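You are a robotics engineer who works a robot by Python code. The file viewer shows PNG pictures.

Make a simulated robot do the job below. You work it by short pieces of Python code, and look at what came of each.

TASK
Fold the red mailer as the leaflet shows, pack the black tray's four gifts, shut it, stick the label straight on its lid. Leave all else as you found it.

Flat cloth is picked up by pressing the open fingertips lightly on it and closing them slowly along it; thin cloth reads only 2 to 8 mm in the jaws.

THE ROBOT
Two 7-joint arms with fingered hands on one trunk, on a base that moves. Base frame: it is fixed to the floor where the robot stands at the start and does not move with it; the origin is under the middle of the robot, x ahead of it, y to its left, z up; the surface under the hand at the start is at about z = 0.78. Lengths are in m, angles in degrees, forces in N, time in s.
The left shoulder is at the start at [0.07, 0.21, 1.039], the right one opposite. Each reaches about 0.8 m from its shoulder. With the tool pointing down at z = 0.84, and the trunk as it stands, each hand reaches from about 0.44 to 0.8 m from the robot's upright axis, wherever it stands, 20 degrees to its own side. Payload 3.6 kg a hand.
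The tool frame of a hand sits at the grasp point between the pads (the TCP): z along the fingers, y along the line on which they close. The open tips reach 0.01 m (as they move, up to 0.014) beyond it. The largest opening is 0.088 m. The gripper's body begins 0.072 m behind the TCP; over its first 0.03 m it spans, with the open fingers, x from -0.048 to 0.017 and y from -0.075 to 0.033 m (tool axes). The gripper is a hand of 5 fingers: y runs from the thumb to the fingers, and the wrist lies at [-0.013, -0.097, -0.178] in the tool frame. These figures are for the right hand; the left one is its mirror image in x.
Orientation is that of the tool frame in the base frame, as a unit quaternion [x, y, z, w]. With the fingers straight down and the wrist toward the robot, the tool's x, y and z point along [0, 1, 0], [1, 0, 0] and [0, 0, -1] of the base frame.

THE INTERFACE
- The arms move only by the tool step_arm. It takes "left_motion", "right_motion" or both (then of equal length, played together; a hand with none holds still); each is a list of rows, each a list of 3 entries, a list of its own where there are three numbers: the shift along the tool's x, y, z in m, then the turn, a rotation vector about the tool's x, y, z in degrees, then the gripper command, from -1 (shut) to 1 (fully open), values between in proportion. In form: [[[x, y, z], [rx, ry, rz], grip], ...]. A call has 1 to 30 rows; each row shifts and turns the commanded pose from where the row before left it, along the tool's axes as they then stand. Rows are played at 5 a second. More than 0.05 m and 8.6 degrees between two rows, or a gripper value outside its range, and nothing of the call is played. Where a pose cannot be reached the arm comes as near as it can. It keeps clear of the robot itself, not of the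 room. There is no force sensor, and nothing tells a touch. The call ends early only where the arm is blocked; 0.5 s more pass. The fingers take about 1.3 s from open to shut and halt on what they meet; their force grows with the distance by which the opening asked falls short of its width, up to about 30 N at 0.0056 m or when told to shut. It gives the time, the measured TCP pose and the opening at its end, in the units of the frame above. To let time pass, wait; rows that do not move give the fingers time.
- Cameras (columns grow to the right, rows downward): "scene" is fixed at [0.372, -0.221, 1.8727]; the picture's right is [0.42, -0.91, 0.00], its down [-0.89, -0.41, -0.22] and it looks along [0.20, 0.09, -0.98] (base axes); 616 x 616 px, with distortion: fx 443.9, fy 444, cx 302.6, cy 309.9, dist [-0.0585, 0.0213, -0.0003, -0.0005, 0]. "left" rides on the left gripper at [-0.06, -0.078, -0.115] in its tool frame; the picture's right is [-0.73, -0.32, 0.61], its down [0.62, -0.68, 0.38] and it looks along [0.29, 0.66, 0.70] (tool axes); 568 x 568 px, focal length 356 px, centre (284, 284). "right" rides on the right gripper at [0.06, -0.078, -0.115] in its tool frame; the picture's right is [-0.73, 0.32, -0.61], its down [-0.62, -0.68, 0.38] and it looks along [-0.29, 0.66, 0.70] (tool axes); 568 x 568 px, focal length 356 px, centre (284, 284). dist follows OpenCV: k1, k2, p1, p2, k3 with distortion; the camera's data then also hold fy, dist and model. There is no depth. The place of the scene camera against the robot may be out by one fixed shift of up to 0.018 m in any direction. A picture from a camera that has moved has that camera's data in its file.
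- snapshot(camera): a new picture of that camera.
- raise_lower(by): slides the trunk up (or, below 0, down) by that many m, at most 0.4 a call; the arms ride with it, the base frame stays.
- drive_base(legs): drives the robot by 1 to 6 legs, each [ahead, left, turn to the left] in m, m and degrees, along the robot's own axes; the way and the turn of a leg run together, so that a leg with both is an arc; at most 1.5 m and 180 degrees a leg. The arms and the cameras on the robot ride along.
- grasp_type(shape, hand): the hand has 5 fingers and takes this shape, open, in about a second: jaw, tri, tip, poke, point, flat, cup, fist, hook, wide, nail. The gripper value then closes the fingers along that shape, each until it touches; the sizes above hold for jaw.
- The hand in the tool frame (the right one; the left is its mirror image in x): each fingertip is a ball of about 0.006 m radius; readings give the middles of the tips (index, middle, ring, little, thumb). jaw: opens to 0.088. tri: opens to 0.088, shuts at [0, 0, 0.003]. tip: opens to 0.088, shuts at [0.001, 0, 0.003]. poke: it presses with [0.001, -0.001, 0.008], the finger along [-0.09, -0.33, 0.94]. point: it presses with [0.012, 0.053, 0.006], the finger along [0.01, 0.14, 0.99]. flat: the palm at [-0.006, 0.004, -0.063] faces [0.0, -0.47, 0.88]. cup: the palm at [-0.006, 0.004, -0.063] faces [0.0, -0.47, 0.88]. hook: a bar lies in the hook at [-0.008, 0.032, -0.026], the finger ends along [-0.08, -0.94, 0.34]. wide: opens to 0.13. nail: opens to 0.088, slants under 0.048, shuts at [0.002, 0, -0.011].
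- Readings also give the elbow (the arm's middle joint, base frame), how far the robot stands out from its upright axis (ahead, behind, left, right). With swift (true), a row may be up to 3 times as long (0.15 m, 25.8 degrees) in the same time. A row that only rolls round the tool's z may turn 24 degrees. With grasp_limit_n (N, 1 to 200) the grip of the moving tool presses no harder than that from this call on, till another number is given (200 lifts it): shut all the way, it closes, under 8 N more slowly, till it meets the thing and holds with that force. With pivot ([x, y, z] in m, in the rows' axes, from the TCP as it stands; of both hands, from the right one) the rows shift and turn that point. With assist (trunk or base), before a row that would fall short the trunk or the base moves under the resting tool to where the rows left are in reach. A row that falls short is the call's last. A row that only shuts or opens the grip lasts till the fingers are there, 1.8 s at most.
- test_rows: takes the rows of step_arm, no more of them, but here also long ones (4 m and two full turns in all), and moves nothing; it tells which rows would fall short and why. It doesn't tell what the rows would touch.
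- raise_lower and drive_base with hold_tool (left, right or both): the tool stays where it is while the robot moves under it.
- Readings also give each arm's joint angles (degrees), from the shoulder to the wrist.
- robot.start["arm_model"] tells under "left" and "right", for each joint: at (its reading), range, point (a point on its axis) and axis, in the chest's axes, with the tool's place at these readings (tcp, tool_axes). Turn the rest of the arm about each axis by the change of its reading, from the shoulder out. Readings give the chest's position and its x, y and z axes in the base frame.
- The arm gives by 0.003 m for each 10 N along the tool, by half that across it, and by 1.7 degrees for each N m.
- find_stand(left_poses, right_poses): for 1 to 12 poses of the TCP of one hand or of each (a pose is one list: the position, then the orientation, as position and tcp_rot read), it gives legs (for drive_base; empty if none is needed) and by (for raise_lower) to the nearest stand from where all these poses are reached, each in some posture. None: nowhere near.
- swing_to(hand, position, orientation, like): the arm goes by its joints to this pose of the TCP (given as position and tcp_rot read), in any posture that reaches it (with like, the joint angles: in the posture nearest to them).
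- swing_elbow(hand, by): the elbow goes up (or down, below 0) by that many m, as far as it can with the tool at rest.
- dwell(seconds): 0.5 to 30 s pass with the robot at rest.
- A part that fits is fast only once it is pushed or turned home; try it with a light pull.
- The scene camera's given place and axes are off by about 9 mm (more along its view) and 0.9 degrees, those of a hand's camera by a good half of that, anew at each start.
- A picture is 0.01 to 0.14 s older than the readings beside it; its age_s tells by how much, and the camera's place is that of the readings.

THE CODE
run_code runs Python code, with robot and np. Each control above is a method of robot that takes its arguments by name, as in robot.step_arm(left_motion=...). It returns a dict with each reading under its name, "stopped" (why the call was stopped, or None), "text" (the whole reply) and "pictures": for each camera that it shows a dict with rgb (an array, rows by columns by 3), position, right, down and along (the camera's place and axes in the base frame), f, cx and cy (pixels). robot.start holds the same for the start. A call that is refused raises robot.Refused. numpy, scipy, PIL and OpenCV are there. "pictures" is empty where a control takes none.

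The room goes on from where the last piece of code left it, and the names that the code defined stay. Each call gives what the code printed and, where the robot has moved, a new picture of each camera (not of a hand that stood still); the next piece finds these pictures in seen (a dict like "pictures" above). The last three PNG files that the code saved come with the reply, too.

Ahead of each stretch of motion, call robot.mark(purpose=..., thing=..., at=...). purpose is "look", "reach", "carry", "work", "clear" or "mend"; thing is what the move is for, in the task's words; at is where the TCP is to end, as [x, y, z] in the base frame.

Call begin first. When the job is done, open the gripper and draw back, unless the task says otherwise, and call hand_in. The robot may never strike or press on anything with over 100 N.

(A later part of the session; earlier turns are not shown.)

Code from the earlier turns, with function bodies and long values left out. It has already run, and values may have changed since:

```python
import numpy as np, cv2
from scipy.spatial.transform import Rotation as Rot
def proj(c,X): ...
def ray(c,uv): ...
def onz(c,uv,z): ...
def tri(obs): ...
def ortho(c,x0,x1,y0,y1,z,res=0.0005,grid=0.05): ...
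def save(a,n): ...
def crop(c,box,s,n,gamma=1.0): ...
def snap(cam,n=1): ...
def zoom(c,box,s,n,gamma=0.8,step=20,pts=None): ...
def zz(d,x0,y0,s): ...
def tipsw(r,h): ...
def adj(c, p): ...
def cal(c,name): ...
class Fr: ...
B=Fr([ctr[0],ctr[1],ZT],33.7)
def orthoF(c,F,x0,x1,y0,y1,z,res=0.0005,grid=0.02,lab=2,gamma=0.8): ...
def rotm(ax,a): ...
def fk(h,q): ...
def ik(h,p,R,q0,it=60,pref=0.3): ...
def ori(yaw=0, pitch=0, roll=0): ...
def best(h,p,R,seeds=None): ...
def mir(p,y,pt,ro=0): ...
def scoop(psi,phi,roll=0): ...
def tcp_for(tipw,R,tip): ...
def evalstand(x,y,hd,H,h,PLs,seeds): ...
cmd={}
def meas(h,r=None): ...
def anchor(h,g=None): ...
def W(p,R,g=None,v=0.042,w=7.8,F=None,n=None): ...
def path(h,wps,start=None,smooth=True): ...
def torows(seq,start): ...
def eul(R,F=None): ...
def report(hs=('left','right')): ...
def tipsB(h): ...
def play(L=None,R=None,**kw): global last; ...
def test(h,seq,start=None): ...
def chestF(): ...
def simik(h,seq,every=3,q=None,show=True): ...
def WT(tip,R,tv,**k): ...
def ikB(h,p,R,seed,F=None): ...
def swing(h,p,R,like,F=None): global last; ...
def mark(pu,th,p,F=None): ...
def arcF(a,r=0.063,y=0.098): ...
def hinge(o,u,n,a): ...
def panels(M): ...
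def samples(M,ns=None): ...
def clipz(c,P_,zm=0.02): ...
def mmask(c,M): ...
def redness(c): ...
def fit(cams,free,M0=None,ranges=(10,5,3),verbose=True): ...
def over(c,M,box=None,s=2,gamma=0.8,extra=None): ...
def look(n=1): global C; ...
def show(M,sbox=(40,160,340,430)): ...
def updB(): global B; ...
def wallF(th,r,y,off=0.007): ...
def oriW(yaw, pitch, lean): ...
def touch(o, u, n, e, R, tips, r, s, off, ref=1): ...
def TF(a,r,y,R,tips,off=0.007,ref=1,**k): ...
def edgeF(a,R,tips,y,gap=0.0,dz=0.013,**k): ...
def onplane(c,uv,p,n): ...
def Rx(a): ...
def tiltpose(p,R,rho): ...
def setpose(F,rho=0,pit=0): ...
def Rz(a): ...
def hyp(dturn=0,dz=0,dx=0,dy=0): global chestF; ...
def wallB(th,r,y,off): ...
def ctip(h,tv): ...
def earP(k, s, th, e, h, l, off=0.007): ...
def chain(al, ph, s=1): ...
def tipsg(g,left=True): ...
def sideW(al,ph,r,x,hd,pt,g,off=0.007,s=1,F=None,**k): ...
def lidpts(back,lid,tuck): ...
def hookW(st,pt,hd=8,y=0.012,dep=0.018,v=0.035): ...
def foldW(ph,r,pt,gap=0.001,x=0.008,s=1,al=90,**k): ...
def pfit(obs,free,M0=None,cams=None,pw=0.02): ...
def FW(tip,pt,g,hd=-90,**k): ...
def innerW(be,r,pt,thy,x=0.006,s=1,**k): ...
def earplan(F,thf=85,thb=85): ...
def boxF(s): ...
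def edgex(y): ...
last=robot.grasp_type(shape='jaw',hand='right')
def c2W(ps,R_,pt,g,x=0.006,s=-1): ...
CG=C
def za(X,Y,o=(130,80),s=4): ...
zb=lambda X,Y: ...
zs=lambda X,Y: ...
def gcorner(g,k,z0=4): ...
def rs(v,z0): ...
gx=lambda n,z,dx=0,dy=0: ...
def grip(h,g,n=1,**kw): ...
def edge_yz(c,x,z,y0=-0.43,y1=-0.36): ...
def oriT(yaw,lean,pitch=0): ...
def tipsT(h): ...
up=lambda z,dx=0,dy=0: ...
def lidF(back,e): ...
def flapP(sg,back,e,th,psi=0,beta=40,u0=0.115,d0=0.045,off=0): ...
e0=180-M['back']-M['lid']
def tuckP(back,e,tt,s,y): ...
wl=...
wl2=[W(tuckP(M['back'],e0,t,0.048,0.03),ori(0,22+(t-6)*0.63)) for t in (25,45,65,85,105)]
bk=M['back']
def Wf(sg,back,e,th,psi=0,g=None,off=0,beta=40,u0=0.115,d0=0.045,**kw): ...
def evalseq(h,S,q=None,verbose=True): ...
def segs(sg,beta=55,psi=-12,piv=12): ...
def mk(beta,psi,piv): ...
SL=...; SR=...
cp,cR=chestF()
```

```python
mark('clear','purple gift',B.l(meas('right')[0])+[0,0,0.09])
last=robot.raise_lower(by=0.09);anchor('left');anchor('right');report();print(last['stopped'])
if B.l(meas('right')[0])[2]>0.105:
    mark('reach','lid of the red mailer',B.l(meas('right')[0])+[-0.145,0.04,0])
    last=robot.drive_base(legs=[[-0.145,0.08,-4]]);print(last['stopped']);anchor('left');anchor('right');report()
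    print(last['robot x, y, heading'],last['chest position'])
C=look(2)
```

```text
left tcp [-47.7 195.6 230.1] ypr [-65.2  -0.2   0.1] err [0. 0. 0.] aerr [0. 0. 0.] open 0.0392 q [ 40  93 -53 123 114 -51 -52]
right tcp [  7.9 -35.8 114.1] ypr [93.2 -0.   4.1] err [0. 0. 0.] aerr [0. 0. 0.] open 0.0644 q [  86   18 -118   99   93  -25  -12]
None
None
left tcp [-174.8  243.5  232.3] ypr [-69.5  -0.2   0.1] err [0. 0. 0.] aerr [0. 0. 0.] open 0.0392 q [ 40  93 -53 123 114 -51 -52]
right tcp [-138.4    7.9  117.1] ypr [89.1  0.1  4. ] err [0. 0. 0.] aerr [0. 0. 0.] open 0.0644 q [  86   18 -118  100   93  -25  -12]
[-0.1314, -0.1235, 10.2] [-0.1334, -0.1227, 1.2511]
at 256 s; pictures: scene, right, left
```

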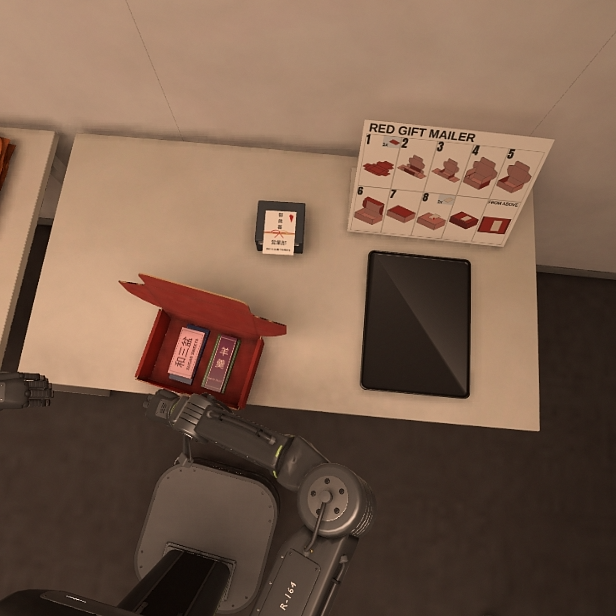

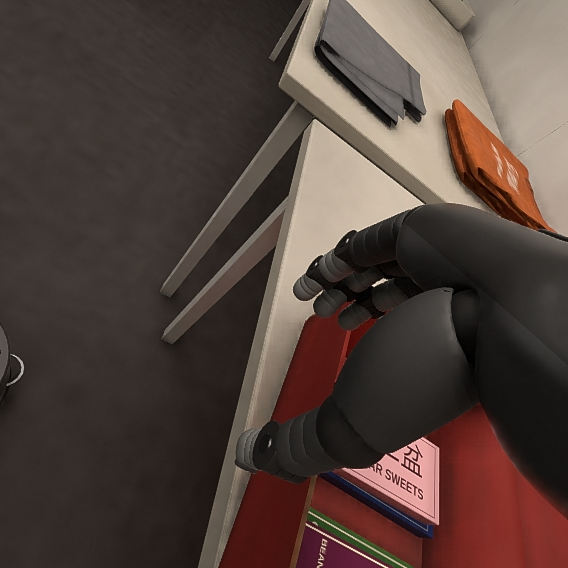

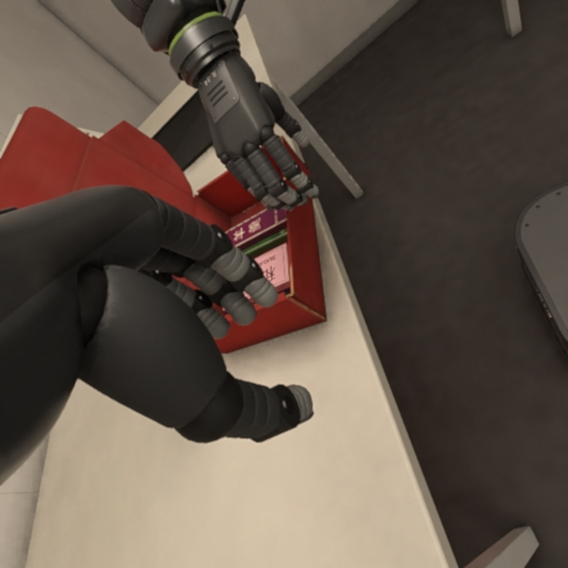

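```python
M=fit({'scene':C['scene'],'left':C['left']},['x','y','yaw','front','back','lid','tuck','dL','dR'],ranges=(5,3,2));updB()
bk=M['back'];e0=180-M['back']-M['lid'];BETA=58
tp=lambda t,s=0.048,y=0.03:tuckP(bk,e0,t,s,y)
wl=[W([-0.03,0.14,0.305],ori(-32,15),g=0.0),W([0.06,0.05,0.338],ori(-5,22)),W(tp(M['tuck'],0.092)+[-0.003,0,0],ori(0,22)),W(tp(M['tuck']),ori(0,22),v=0.022)]
wl2=[W(tp(t),ori(0,22+(t-6)*0.60)) for t in (25,45,65,85,105)]
sL=path('left',wl+wl2);simik('left',sL,4);print(len(sL),test('left',sL)['text'][:200])
pR,RR=flapP(-1,bk,e0,0,8,BETA,off=0.06)
wr=[W([-0.11,-0.17,0.155],ori(45,5,10),g=0.0),W([0.02,-0.26,0.222],Rot.from_euler('z',10,degrees=True).as_matrix()@RR),W(pR,RR,v=0.035)]
sR=path('right',wr);simik('right',sR,4);print(len(sR),test('right',sR)['text'][:200])
for p,R,g in sR: print((B.l(p)*1000).round(),(B.l(p+R@[0.005,0.03,0.009])*1000).round(),(B.l(p+R@[-0.036,0.03,-0.005])*1000).round())
```

```text
{'x': -71.2, 'y': -38.9, 'yaw': -24.6, 'front': 86.3, 'back': 85.8, 'lid': -1.7, 'tuck': 4.6, 'dL': 2.0, 'dR': -1.5} n [394, 229] mad 0.48
0 [ 42.  89. -51. 122. 109. -50. -41.] e0.0 a0.0 m21 elb [-447.  453.  460.] wr [-187.  324.  422.]
4 [ 52.  68. -50. 122.  68. -51.  17.] e0.0 a0.0 m21 elb [-360.  424.  400.] wr [-145.  233.  451.]
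8 [ 75.  40. -72. 111.  30. -74.  65.] e0.0 a0.0 m7 elb [-231.  327.  411.] wr [-93.  75. 467.]
12 [ 74.  34. -83. 102.  14. -69.  78.] e0.0 a0.0 m12 elb [-215.  297.  395.] wr [-71.  43. 393.]
16 [ 51.  35. -80. 107. -41. -69.  96.] e0.0 a0.0 m11 elb [-267.  304.  303.] wr [-140.   43.  269.]
19 [ 33.  27. -69.  88. -87. -66. 118.] e0.0 a0.0 m15 elb [-312.  262.  234.] wr [-133.   43.  159.]
min margin 7.5 bad 0
left left hand would fall short: row 16, 17, 18, 19, 20 (row 16: the arm would meet the other arm; short by 0.005 m and 4.0 degrees; the last pose is in reach with the trunk moved by -0.15 m; with assist the robot looks for a place from which the rows are in reach)
left fingertips at the last pose, as now bent (base frame): [[0.447, 0.059, 1.033], [0.445, 0.072, 1.034], [0.439, 0.086, 1.035], [0.428, 0.097, 1.038], [0.437, 0.062, 0.982]]
20 left hand would fall short: row 16, 17, 18, 19, 20 (row 16: the arm would meet the other arm; short by 0.005 m and 4.0 degrees; the last pose is in reach with the trunk moved by -0.15 m; with assist t
0 [  85.   27. -116.  106.   82.  -26.    0.] e0.0 a0.0 m30 elb [-181. -386.  431.] wr [-127. -132.  297.]
4 [  74.   56. -103.  121.   59.  -31.   27.] e0.0 a0.0 m23 elb [-277. -511.  410.] wr [-156. -262.  314.]
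8 [ 71.  67. -95. 114.  88. -22.  18.] e0.0 a0.0 m30 elb [-325. -544.  419.] wr [-128. -351.  323.]
12 [ 57.  66. -76.  98. 124. -25.   6.] e0.0 a0.0 m39 elb [-332. -542.  395.] wr [ -80. -414.  318.]
16 [ 66.  50. -83.  82. 107. -15.  37.] e0.0 a0.0 m57 elb [-260. -487.  384.] wr [  -9. -355.  310.]
min margin 22.0 bad 0
right every row is in reach
right fingertips at the last pose, as now bent (base frame): [[0.56, -0.159, 1.005], [0.561, -0.166, 0.993], [0.561, -0.177, 0.983], [0.563, -0.194, 0.978], [0.485, -0.165, 1.003]]
17 every row is in reach
right fingertips at the last pose, as now bent (base frame): [[0.56, -0.159, 1.005], [0.561, -0.166, 0.993], [0.561, -0.177, 0.983], [0.563, -0.194, 0.978], [0.485, -0.165, 1.003
[-139.  -29.  123.] [-141.    2.  115.] [-99.  -4. 125.]
[-137.  -64.  129.] [-134.  -33.  121.] [-94. -45. 131.]
[-133.  -97.  135.] [-126.  -67.  128.] [-87. -84. 137.]
[-127. -127.  141.] [-117.  -97.  135.] [ -80. -119.  143.]
[-119. -151.  148.] [-105. -123.  142.] [ -72. -150.  150.]
[-110. -170.  155.] [ -93. -144.  149.] [ -63. -175.  156.]
[ -99. -185.  163.] [ -80. -160.  159.] [ -53. -194.  161.]
[ -87. -199.  173.] [ -66. -176.  170.] [ -42. -211.  168.]
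[ -73. -213.  184.] [ -51. -191.  182.] [ -29. -228.  175.]
[ -58. -226.  195.] [ -34. -205.  193.] [ -16. -243.  182.]
[ -41. -237.  205.] [ -15. -219.  204.] [  -1. -257.  188.]
[ -23. -247.  213.] [   4. -230.  212.] [  14. -268.  193.]
[  -4. -254.  219.] [  25. -240.  218.] [  30. -276.  195.]
[  17. -259.  222.] [  46. -247.  221.] [  48. -281.  194.]
[  41. -255.  222.] [  71. -245.  221.] [  70. -279.  194.]
[  71. -236.  222.] [ 101. -227.  221.] [  98. -261.  194.]
[ 103. -210.  222.] [ 134. -204.  221.] [ 129. -237.  194.]
at 256 s; pictures: scene
```

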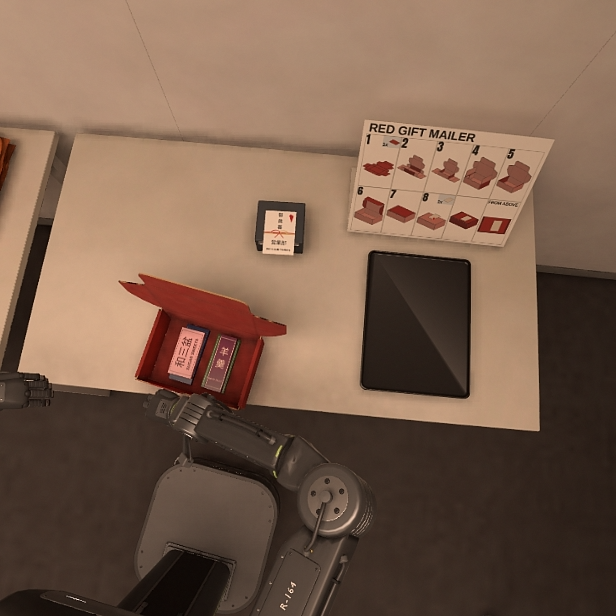

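```python
sL=path('left',wl);sL=path('left',[dict(w,v=w['v']*0.8,w=w['w']*0.8) for w in wl]);print(len(sL))
mark('reach','tuck of the lid',tp(M['tuck']))
play(L=sL,R=sR)
C=look(2)
save(over(C['left'],M,None,1.6,0.7),'/tmp/a.png');save(over(C['right'],M,None,1.6,0.7),'/tmp/b.png');print(tipsB('left'))
```

```text
15
t 260.9 rows 17
left tcp [103.9  28.6 277.4] ypr [-0.1 21.8 -0. ] err [-1.5 -1.4 -6. ] aerr [-0.   0.2 -0.1] open 0.0421 q [ 66  30 -69  99  18 -72  65]
right tcp [ 102.3 -210.   219.2] ypr [-9.2 -3.  57.5] err [-0.5  0.4 -3.1] aerr [-0.  -0.1  0.2] open 0.0434 q [  78   50 -102   83  138   -7   14]
[[129.9  23.9 284. ]
 [130.6  37.5 283.6]
 [129.6  51.9 287.9]
 [127.4  64.8 297.9]
 [ 77.9  28.1 264.7]]
at 261 s; pictures: scene, right, left, a.png, b.png
```

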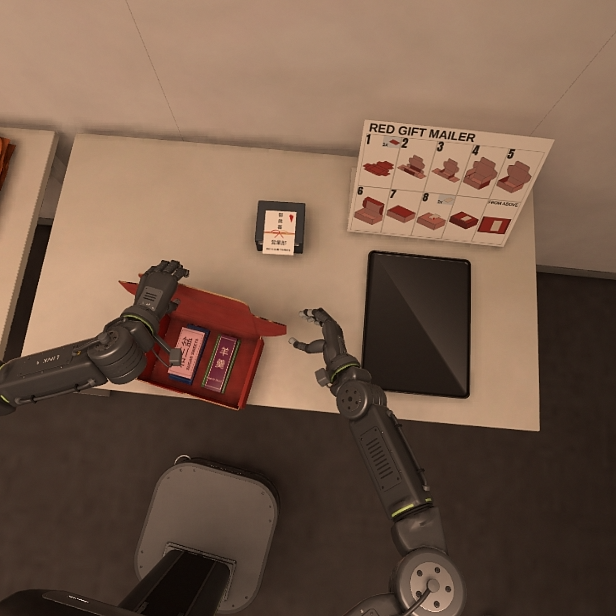

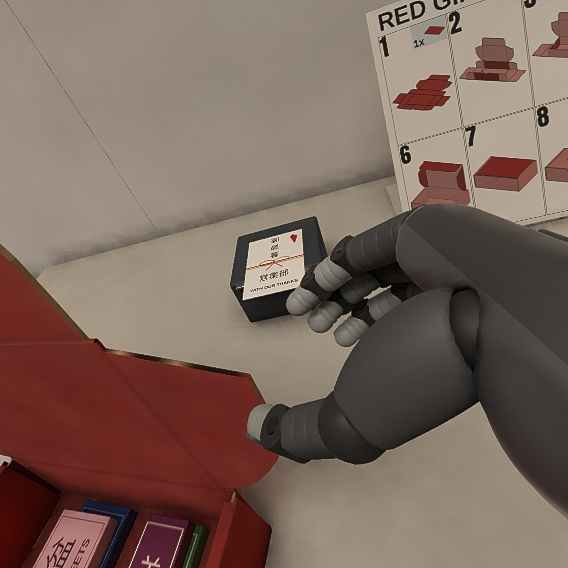

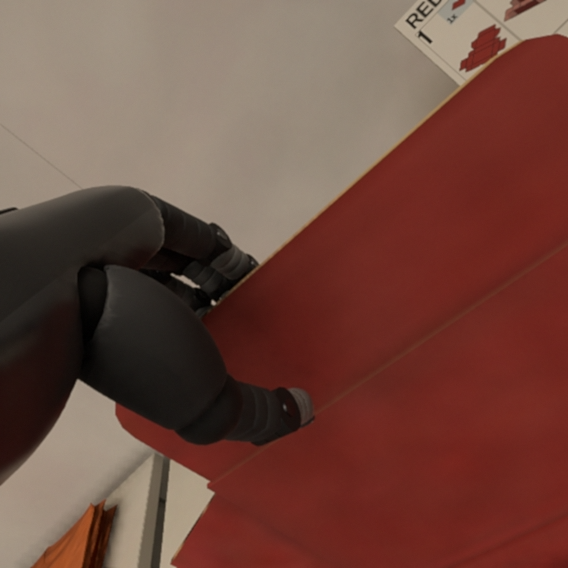

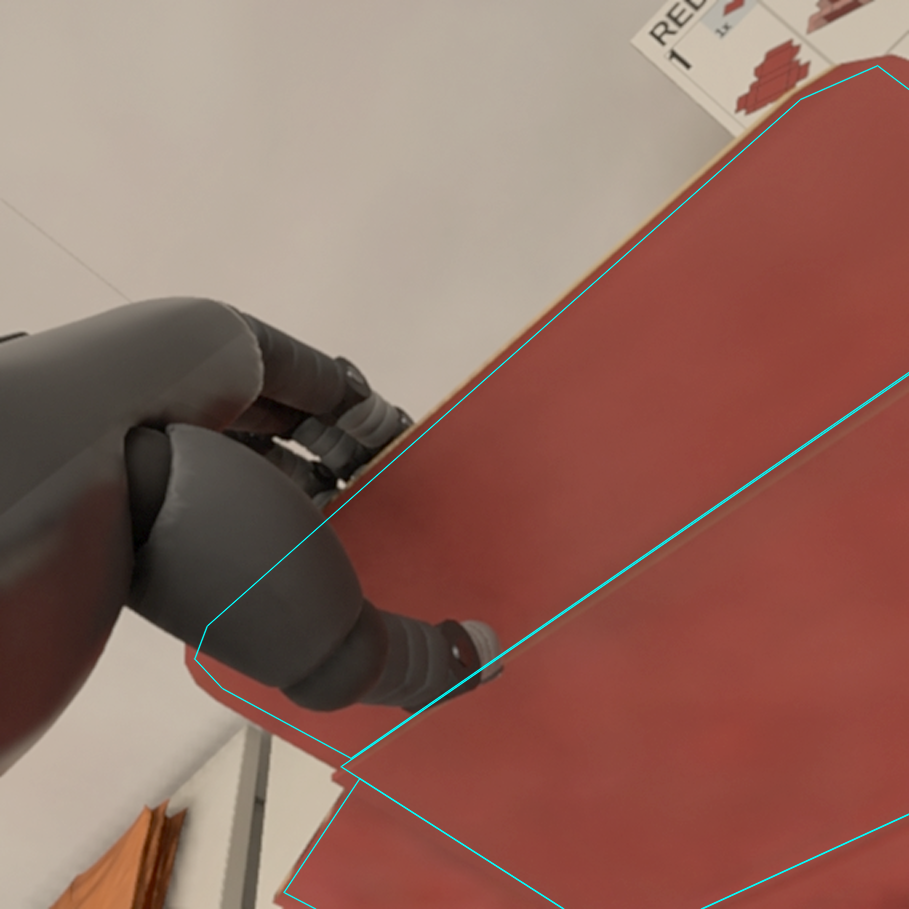

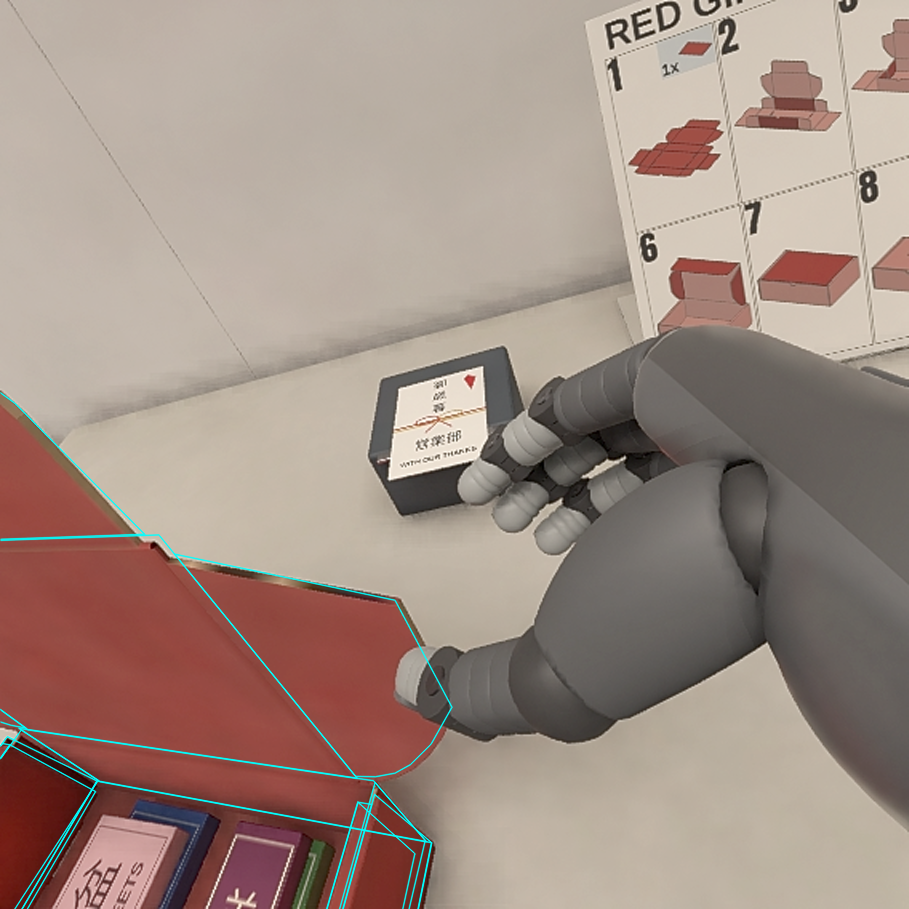

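```python
CD=look(4)
print(last['chest position'])
grip('left',-1,grasp_limit_n=12);print(tipsB('left'),last['chest position']);report(['right'])
C=look(2)
save(over(C['left'],M,None,1.6,0.7),'/tmp/a.png');save(over(C['right'],M,None,1.6,0.7),'/tmp/b.png')
```

```text
[-0.1293, -0.1255, 1.2538]
t 263.2 rows 1
left tcp [103.5  28.7 277. ] ypr [-0.2 21.6  0.1] err [-1.8 -1.3 -6.4] aerr [ 0.1  0.4 -0.2] open 0.0 q [ 66  30 -69  99  18 -72  65]
[[104.   23.2 274.1]
 [105.1  37.3 275.2]
 [103.8  51.7 277.6]
 [103.   64.1 287.8]
 [ 94.7  28.8 270.6]] [-0.1294, -0.1255, 1.2538]
right tcp [ 102.2 -210.   219.2] ypr [-8.8 -2.7 57.6] err [-0.6  0.4 -3.1] aerr [ 0.  -0.2  0.3] open 0.0434 q [  78   50 -102   83  138   -7   14]
at 263 s; pictures: scene, left, a.png, b.png
```

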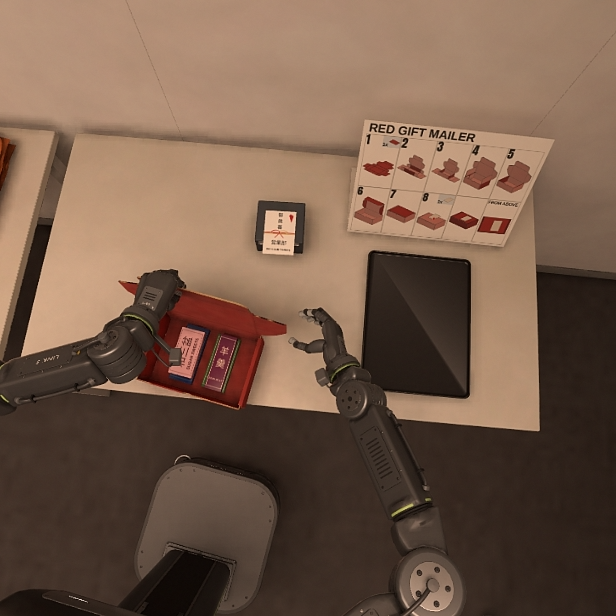

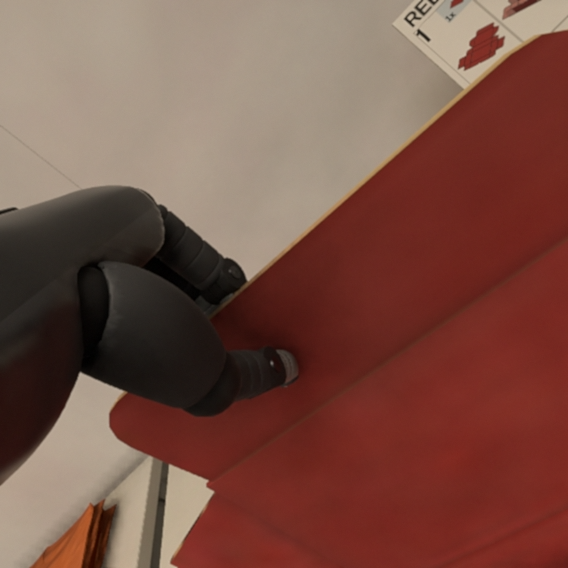

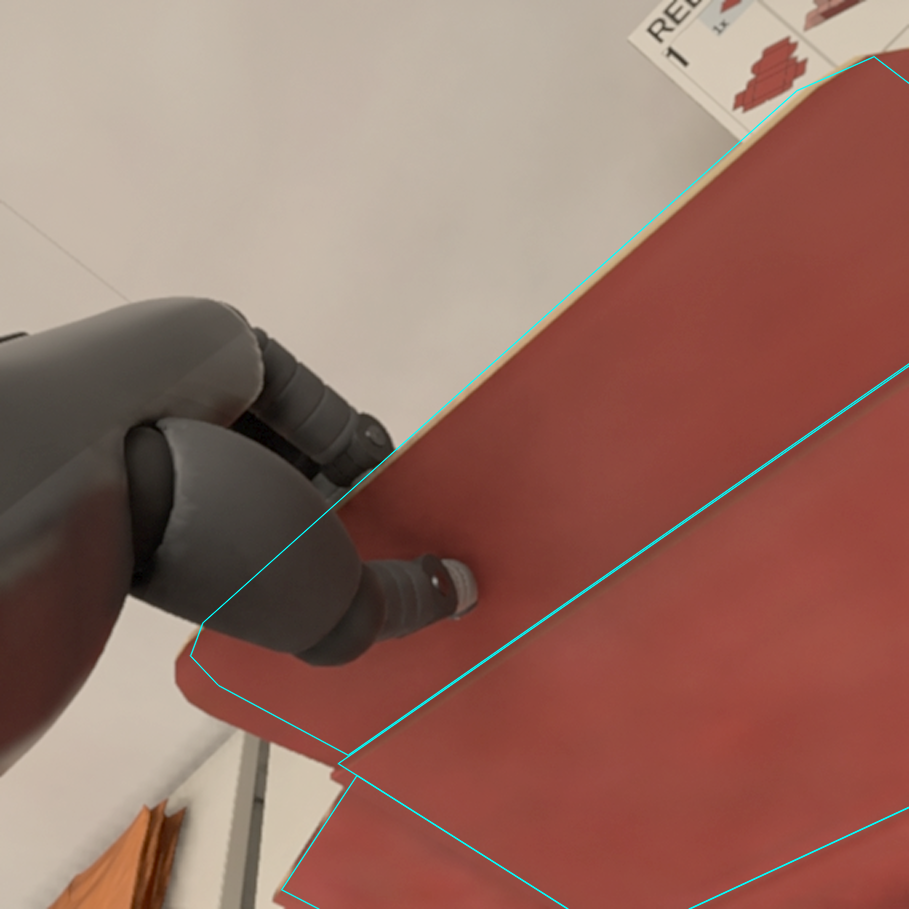

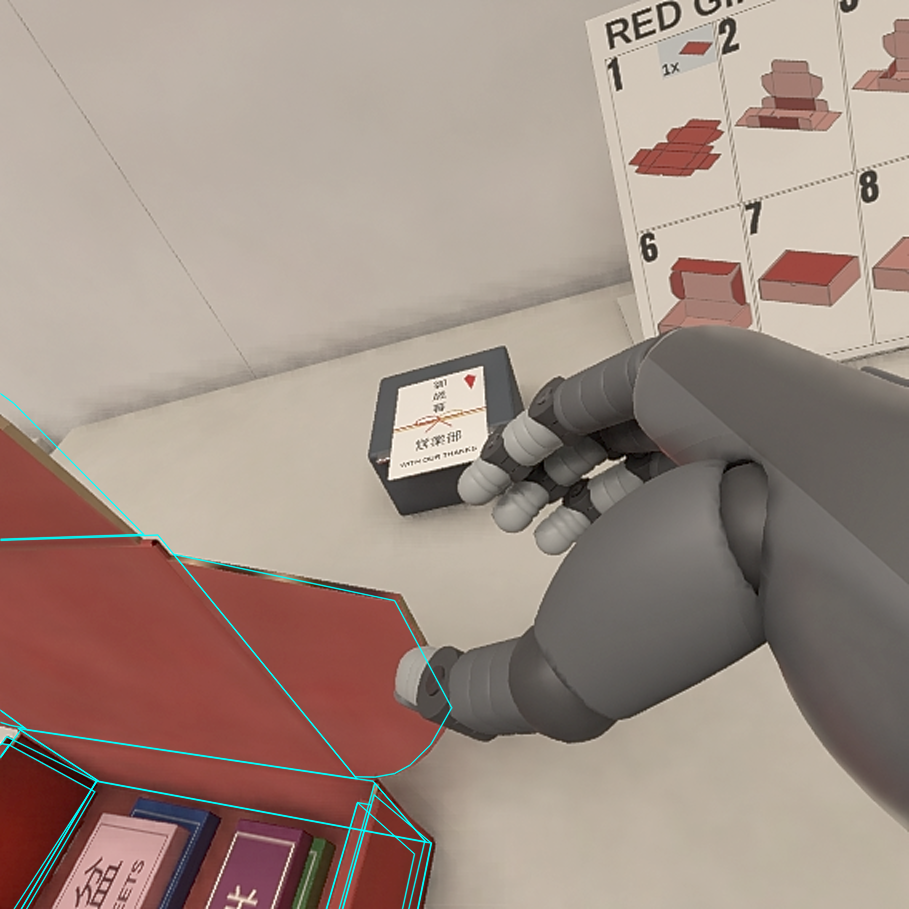

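```python
tv=np.array([0,-0.0054,0.0027]);cr=np.array([0.1045,0.030,0.235]);offs=np.array([0.0018,0,0.0064])
def arcT(a,pit,k):  # a: angle from the vertical
    R=ori(0,pit);P=cr+0.038*np.array([-np.sin(np.radians(a)),0,np.cos(np.radians(a))])
    return W(P-R@tv+offs*k,R,w=6.5)
wl2=[arcT(a,22+(a-7)*63/95,1-0.5*(a-7)/95) for a in (20,35,50,65,80,92,102)]
sL=path('left',wl2);r=test('left',sL)['text'];print(len(sL),r[:200])
if 'every row' in r:
    mark('work','tuck of the lid',B.l(sL[-1][0]))
    play(L=sL);print(tipsB('left'))
    C=look(2)
    M2=dict(M,tuck=108);M2=fit({'scene':C['scene'],'right':C['right']},['back','lid','tuck','dR','dL'],M0=M2)
    save(over(C['right'],M2,None,1.6,0.7),'/tmp/b.png')
```

```text
left every row is in reach
left fingertips at the last pose, as now bent (base frame): [[0.452, 0.058, 1.017], [0.448, 0.073, 1.018], [0.444, 0.086, 1.018], [0.433, 0.097, 1.022], [0.449, 0.064, 1.006]]
10 every row is in reach
left fingertips at the last pose, as now bent (base frame): [[0.452, 0.058, 1.017], [0.448, 0.073, 1.018], [0.444, 0.086, 1.018], [0.433, 0.097, 1.022], [0.449, 0.064, 1.006]]
t 266.0 rows 10
left tcp [ 64.6  27.4 237.3] ypr [ 0.  85.3  0.1] err [-1.4 -2.6  1.4] aerr [ 0.1 -0.3  0. ] open 0.0 q [ 37  26 -74  84 -88 -71 122]
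[[ 67.8  20.9 239. ]
 [ 67.2  37.8 238.7]
 [ 65.3  50.6 238.7]
 [ 55.4  62.9 241.2]
 [ 65.3  28.2 228.5]]
{'back': 82.9, 'lid': 1.1, 'tuck': 91.5, 'dR': -3.3, 'dL': 2.8} n [321, 87] mad 0.65
at 266 s; pictures: scene, left, b.png
```

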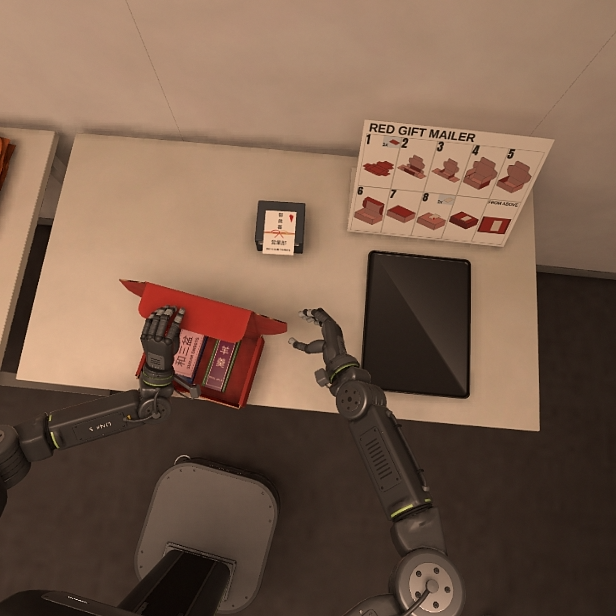

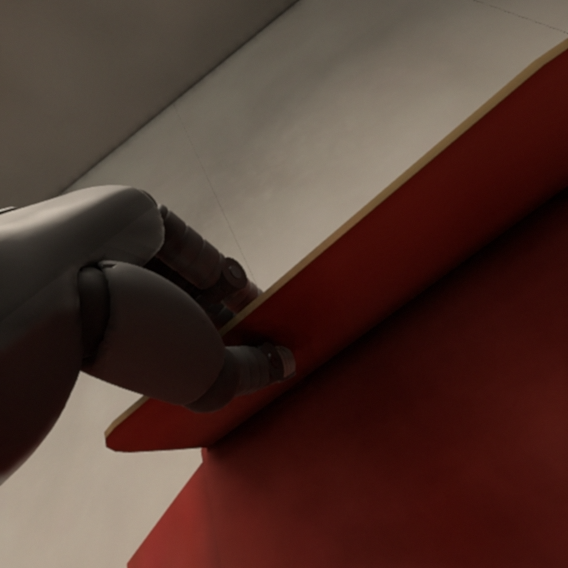

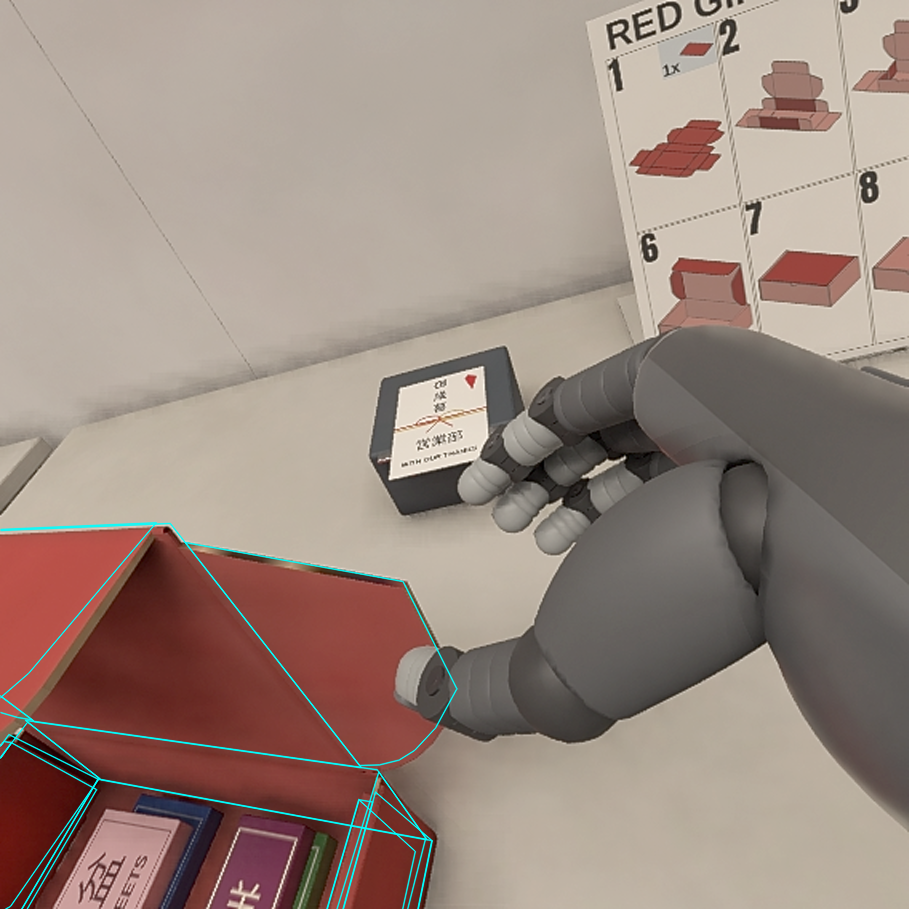

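```python
bk=84.0;e0=96.3
pL,RL=flapP(1,bk,e0,0,8,BETA,off=0.06)
p0=B.l(cmd['left'][0])
wl=[W(p0+[-0.006,0,0.008],ori(0,80),g=0.35,n=4),W([0.005,0.05,0.255],ori(0,70,-8),v=0.03),W([-0.02,0.17,0.25],(Rot.from_matrix(RL)*Rot.from_rotvec(0.55*(Rot.from_matrix(RL).inv()*Rot.from_matrix(ori(0,70,-8))).as_rotvec())).as_matrix(),g=0.2),W([0.025,0.255,0.226],Rz(-10)@RL if False else (Rot.from_matrix(RL)*Rot.from_rotvec(0.18*(Rot.from_matrix(RL).inv()*Rot.from_matrix(ori(0,70,-8))).as_rotvec())).as_matrix(),g=0.0),W(pL,RL,v=0.035)]
sL=path('left',wl);simik('left',sL,4);r=test('left',sL)['text'];print(len(sL),r[:200])
for p,R,g in sL: print((B.l(p)*1000).round(),(B.l(p+R@[-0.005,0.033,0.009])*1000).round(),(B.l(p+R@[0.036,0.033,-0.005])*1000).round(),(B.l(p+R@[-0.06,-0.078,-0.115])*1000).round(),round(g,2))
```

```text
0 [ 35.  26. -70.  85. -89. -67. 121.] e0.0 a0.0 m13 elb [-302.  258.  241.] wr [-122.   42.  159.]
4 [ 25.  28. -58.  99. -82. -58. 109.] e0.0 a0.0 m23 elb [-341.  269.  222.] wr [-154.   46.  197.]
8 [ 11.  49. -42. 126. -45. -48. 105.] e0.0 a0.0 m18 elb [-413.  364.  264.] wr [-218.  147.  270.]
12 [ 15.  74. -36. 114.  -3. -14. 115.] e0.0 a0.0 m30 elb [-428.  435.  378.] wr [-174.  307.  308.]
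16 [  89.   61. -121.   77.   14.   22.  137.] e0.0 a0.0 m26 elb [-306.  403.  455.] wr [-53. 371. 310.]
17 [  89.   50. -123.   65.   15.   29.  145.] e0.0 a0.0 m23 elb [-261.  368.  452.] wr [ -6. 355. 310.]
min margin 13.8 bad 0
left every row is in reach
left fingertips at the last pose, as now bent (base frame): [[0.463, 0.242, 1.008], [0.46, 0.252, 0.994], [0.457, 0.26, 0.984], [0.453, 0.275, 0.978], [0.451, 0.244, 1.003]]
18 every row is in reach
left fingertips at the last pose, as now bent (base frame): [[0.463, 0.242, 1.008], [0.46, 0.252, 0.994], [0.457, 0.26, 0.984], [0.453, 0.275, 0.978], [0.451, 0.244, 1.003]]
[ 66.  30. 237.] [ 78.  25. 268.] [ 64.  66. 270.] [-57. -30. 171.] -0.68
[ 65.  29. 238.] [ 78.  24. 270.] [ 64.  65. 272.] [-59. -31. 176.] -0.35
[ 63.  30. 241.] [ 77.  25. 272.] [ 63.  66. 274.] [-62. -30. 181.] -0.03
[ 60.  30. 243.] [ 75.  25. 274.] [ 61.  66. 277.] [-66. -30. 186.] 0.3
[ 42.  35. 249.] [ 59.  32. 279.] [ 45.  73. 280.] [-89. -27. 205.] 0.35
[  9.  48. 255.] [ 28.  46. 283.] [ 15.  87. 283.] [-125.  -16.  226.] 0.35
[ -4.  61. 255.] [ 18.  61. 282.] [  6. 103. 279.] [-143.    1.  243.] 0.33
[-13.  83. 254.] [ 11.  84. 279.] [  1. 126. 274.] [-155.   31.  260.] 0.3
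[-19. 111. 253.] [  7. 112. 276.] [ -1. 154. 269.] [-162.   67.  276.] 0.27
[-22. 140. 252.] [  7. 141. 272.] [  0. 183. 262.] [-164.  105.  291.] 0.24
[-21. 166. 250.] [ 10. 167. 267.] [  4. 208. 255.] [-160.  142.  305.] 0.21
[-15. 191. 247.] [ 17. 191. 261.] [ 12. 232. 246.] [-149.  179.  316.] 0.16
[ -5. 219. 240.] [ 28. 219. 251.] [ 24. 259. 234.] [-132.  220.  321.] 0.11
[  8. 243. 232.] [ 42. 242. 240.] [ 38. 280. 220.] [-111.  256.  325.] 0.06
[ 22. 255. 227.] [ 56. 252. 231.] [ 52. 289. 209.] [-87. 281. 329.] 0.01
[ 39. 251. 224.] [ 74. 247. 227.] [ 70. 283. 203.] [-60. 287. 332.] 0.0
[ 70. 236. 223.] [104. 231. 223.] [ 99. 266. 197.] [-21. 282. 335.] 0.0
[106. 210. 222.] [140. 204. 220.] [135. 238. 193.] [ 25. 266. 337.] 0.0
at 266 s; pictures: scene
```

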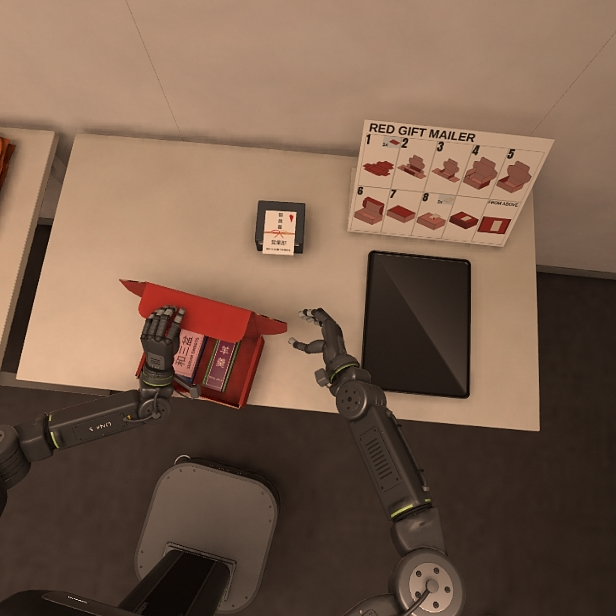

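```python
sL=[(p,R,(g if i<4 else (0.35 if i<11 else 0.0))) for i,(p,R,g) in enumerate(sL)]
sL[3]=(sL[3][0],sL[3][1],0.35)
mark('reach','left dust flap of the lid',pL)
play(L=sL)
C=look(3)
M2=dict(M,tuck=58);M2=fit(C,['x','y','yaw','front','back','lid','tuck','dR','dL'],M0=M2)
save(over(C['left'],M2,None,1.6,0.7),'/tmp/a.png');save(over(C['right'],M2,None,1.6,0.7),'/tmp/b.png');save(over(C['scene'],M2,(100,240,310,430),4),'/tmp/c.png')
```

```text
t 270.4 rows 18
left tcp [108.5 210.1 219.6] ypr [  9.6  -3.6 -57.4] err [ 2.4 -0.3 -2.4] aerr [ 0.  -0.1 -0.2] open 0.0433 q [  81   53 -108   65   -4   28  156]
{'x': -66.4, 'y': -41.4, 'yaw': -24.5, 'front': 84.3, 'back': 89.3, 'lid': -5.0, 'tuck': 50.6, 'dR': -4.2, 'dL': 1.4} n [366, 89, 92] mad 0.5
at 270 s; pictures: scene, left, a.png, b.png, c.png
```

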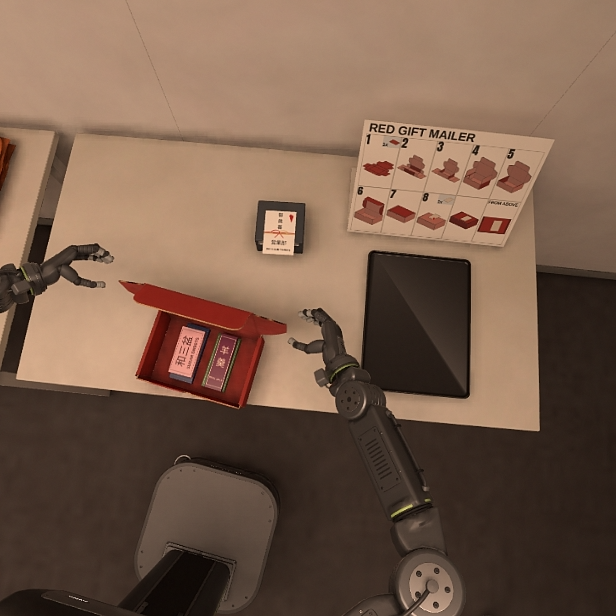

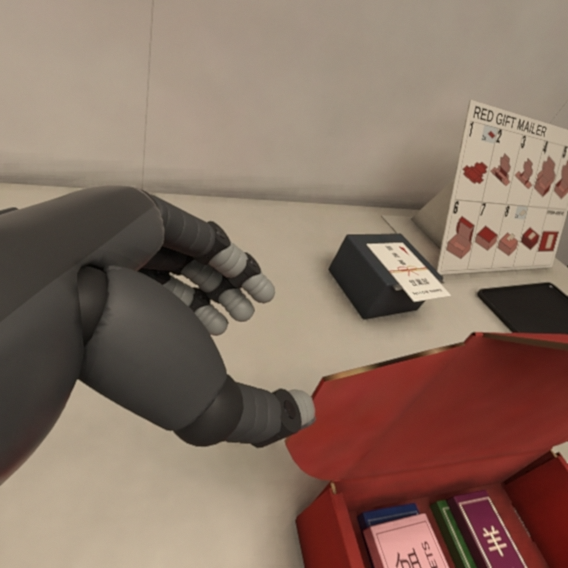

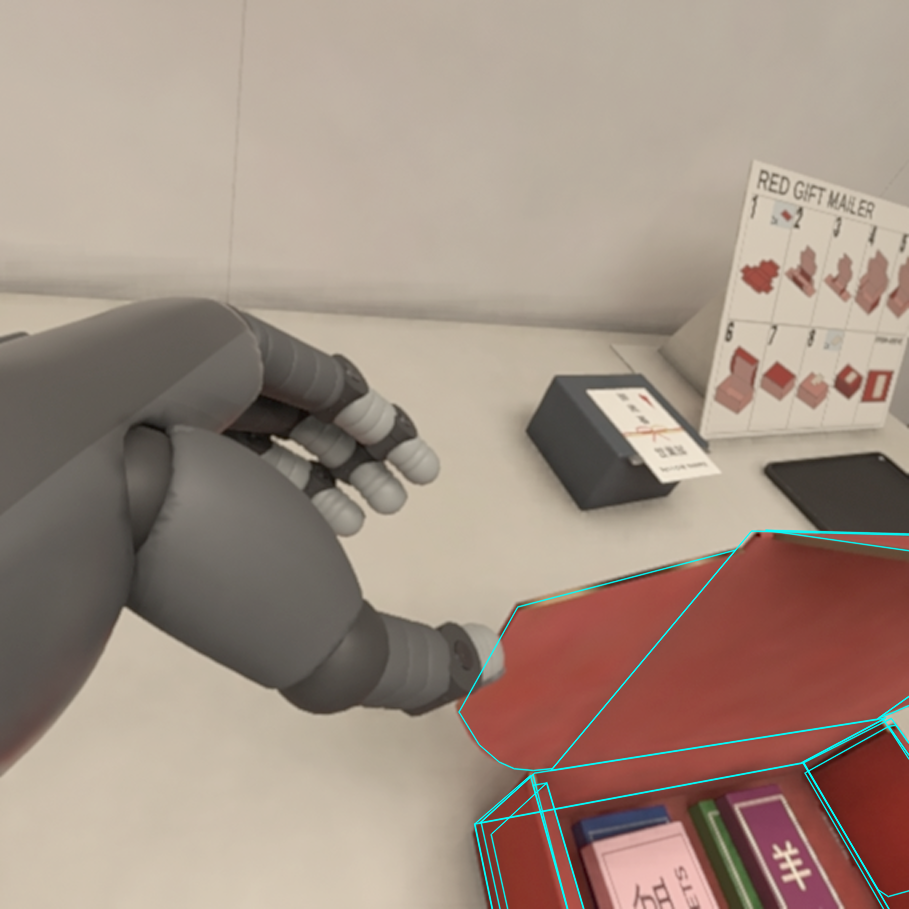

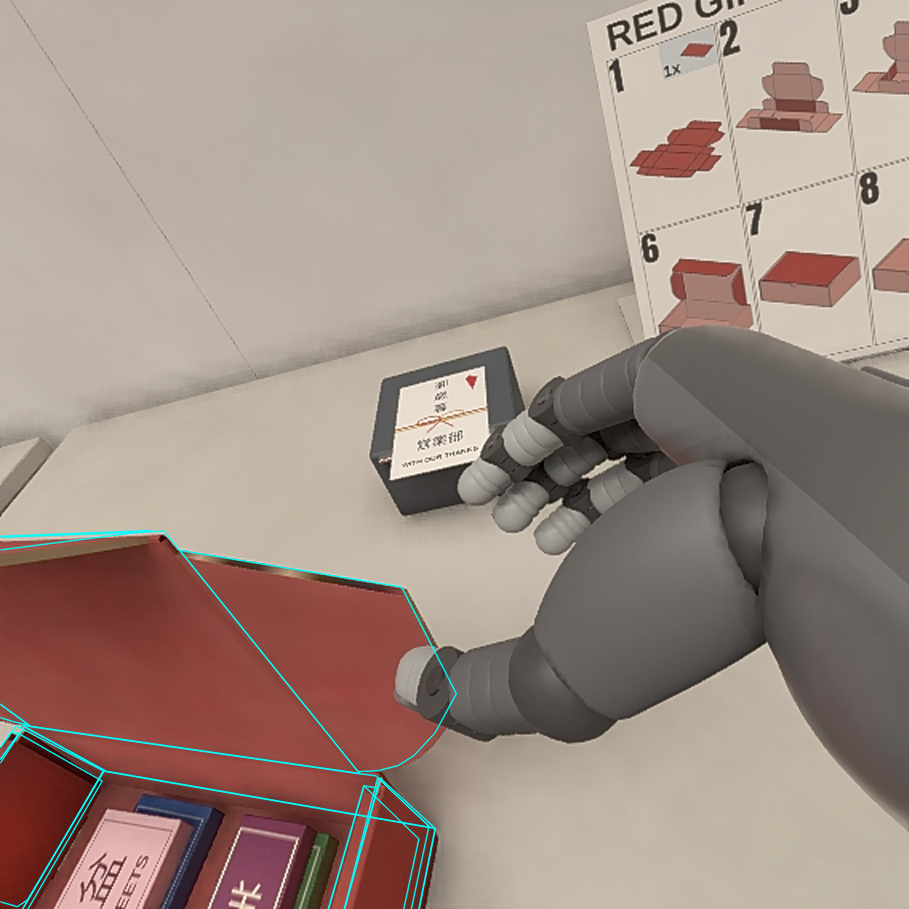

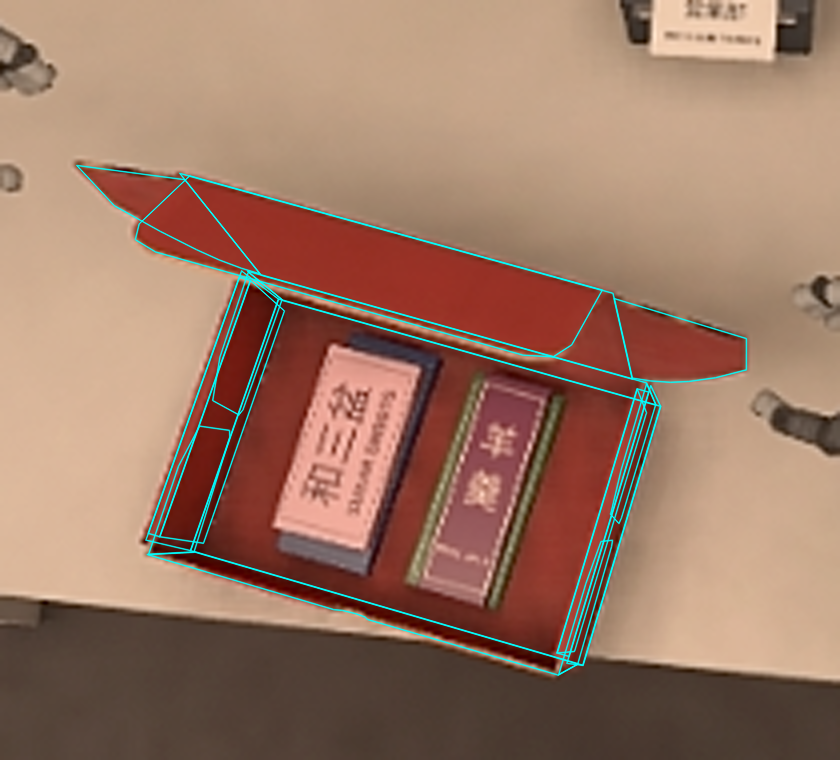

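```python
CE=C
for cams in (['scene'],['left'],['right']):
    Mt=dict(M2,back=85,lid=-1,front=85.5,x=-69)
    Mt=fit({k:C[k] for k in cams},['x','y','yaw','lid','tuck'] if cams==['scene'] else ['x','y','lid'],M0=Mt,ranges=(5,3,2))
# compare the scene picture with the one before the tuck was folded
a=orthoF(CG['scene'],B,-0.13,0.13,-0.2,0.2,0.076,0.0005,0.02);b=orthoF(C['scene'],B,-0.13,0.13,-0.2,0.2,0.076,0.0005,0.02)
save(np.vstack([a,b]),'/tmp/a.png')
```

```text
{'x': -68.3, 'y': -40.7, 'yaw': -24.5, 'lid': 0.4, 'tuck': 49.8} n [388] mad 0.49
{'x': -68.6, 'y': -38.1, 'lid': 0.3} n [86] mad 0.35
{'x': -71.7, 'y': -43.1, 'lid': 0.6} n [93] mad 0.29
at 270 s; pictures: a.png
```

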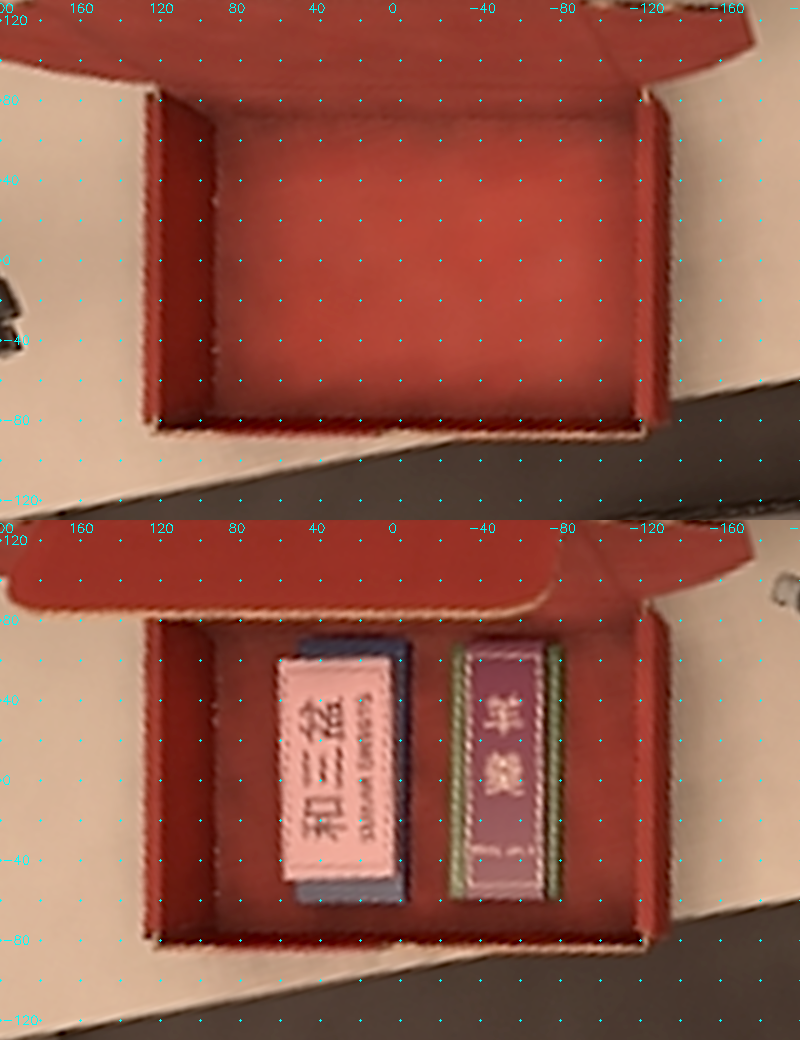

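```python
M.update(M2);M.update(x=-68.8,y=-40.5,yaw=-24.5,back=85,lid=0.4,front=85.5,tuck=50,dL=1,dR=-2);updB()
bk=85;e0=94.6
def flapseq(sg,offv=np.zeros(3),psi=-15,piv=20,u0=0.115,d0=0.045,parts=('in','fold','down')):
    w=[]
    def a(back,e,th,ps,beta,**k):
        p,R=flapP(sg,back,e,th,ps,beta,u0,d0);w.append(W(p+offv,R,**k))
    if 'in' in parts: a(bk,e0,0,8,BETA,v=0.02)
    if 'fold' in parts:
        for t in (15,30,45,60,75,92): a(bk,e0-t*0.06,t,8+(psi-8)*t/92,BETA,w=6.5)
    if 'down' in parts:
        for e in (80,70,60,51): a(bk+(89-e)*0.08,e,92,psi,BETA-piv*(89-e)/38,v=0.018)
    return w
sL=path('left',flapseq(1));sR=path('right',flapseq(-1));print(len(sL),len(sR))
simik('left',sL,4);simik('right',sR,4)
n=max(len(sL),len(sR));sL+=[sL[-1]]*(n-len(sL));sR+=[sR[-1]]*(n-len(sR))
r=robot.test_rows(left_motion=torows(sL,cmd['left']),right_motion=torows(sR,cmd['right']));print(r['text'][:900])
```

```text
19 19
0 [  81.   51. -110.   68.    1.   24.  152.] e0.0 a0.0 m20 elb [-269.  373.  425.] wr [-11. 331. 293.]
4 [  73.   57. -101.   87.   20.   -4.  133.] e0.0 a0.0 m39 elb [-294.  390.  408.] wr [-58. 273. 281.]
8 [ 36.  52. -55. 107.   6. -47. 135.] e0.0 a0.0 m34 elb [-341.  375.  309.] wr [-117.  188.  284.]
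12 [ 17.  21. -30. 110. -21. -74. 129.] e0.0 a0.0 m6 elb [-367.  245.  196.] wr [-135.   90.  282.]
16 [ -3.   1. -18. 111. -49. -56. 133.] e0.0 a0.0 m24 elb [-459.  145.  161.] wr [-187.   60.  223.]
18 [-11.  -6. -12. 107. -67. -37. 147.] e0.0 a0.0 m16 elb [-505.  107.  165.] wr [-216.   61.  171.]
min margin 6.7 bad 0
0 [  77.   46. -103.   82.  130.   -4.   22.] e0.0 a0.0 m33 elb [-238. -473.  411.] wr [ -11. -330.  293.]
4 [  97.   36. -137.   95.  156.   27.   23.] e0.0 a0.0 m8 elb [-203. -434.  478.] wr [ -59. -272.  281.]
8 [  10.   -8.   -8.  107.  164.   56. -105.] e14.3 a5.0 m0 elb [-387. -225.  175.] wr [-118. -188.  285.]
12 [ 11. -11. -24. 102. 133.  69. -62.] e0.0 a0.0 m11 elb [-383. -204.  180.] wr [-134.  -89.  282.]
16 [  2.  -9. -31. 100. 114.  65. -37.] e0.0 a0.0 m13 elb [-433. -208.  169.] wr [-187.  -60.  223.]
18 [ -3.  -6. -34.  96. 102.  61. -19.] e0.0 a0.0 m17 elb [-456. -228.  164.] wr [-216.  -61.  171.]
min margin 0.0 bad 3
every row is in reach
left fingertips at the last pose, as now bent (base frame): [[0.355, 0.159, 0.921], [0.352, 0.158, 0.907], [0.346, 0.158, 0.894], [0.334, 0.16, 0.883], [0.349, 0.102, 0.92]]
right fingertips at the last pose, as now bent (base frame): [[0.402, -0.114, 0.921], [0.398, -0.114, 0.907], [0.392, -0.116, 0.894], [0.381, -0.121, 0.884], [0.379, -0.062, 0.921]]
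at 270 s; pictures: scene
```

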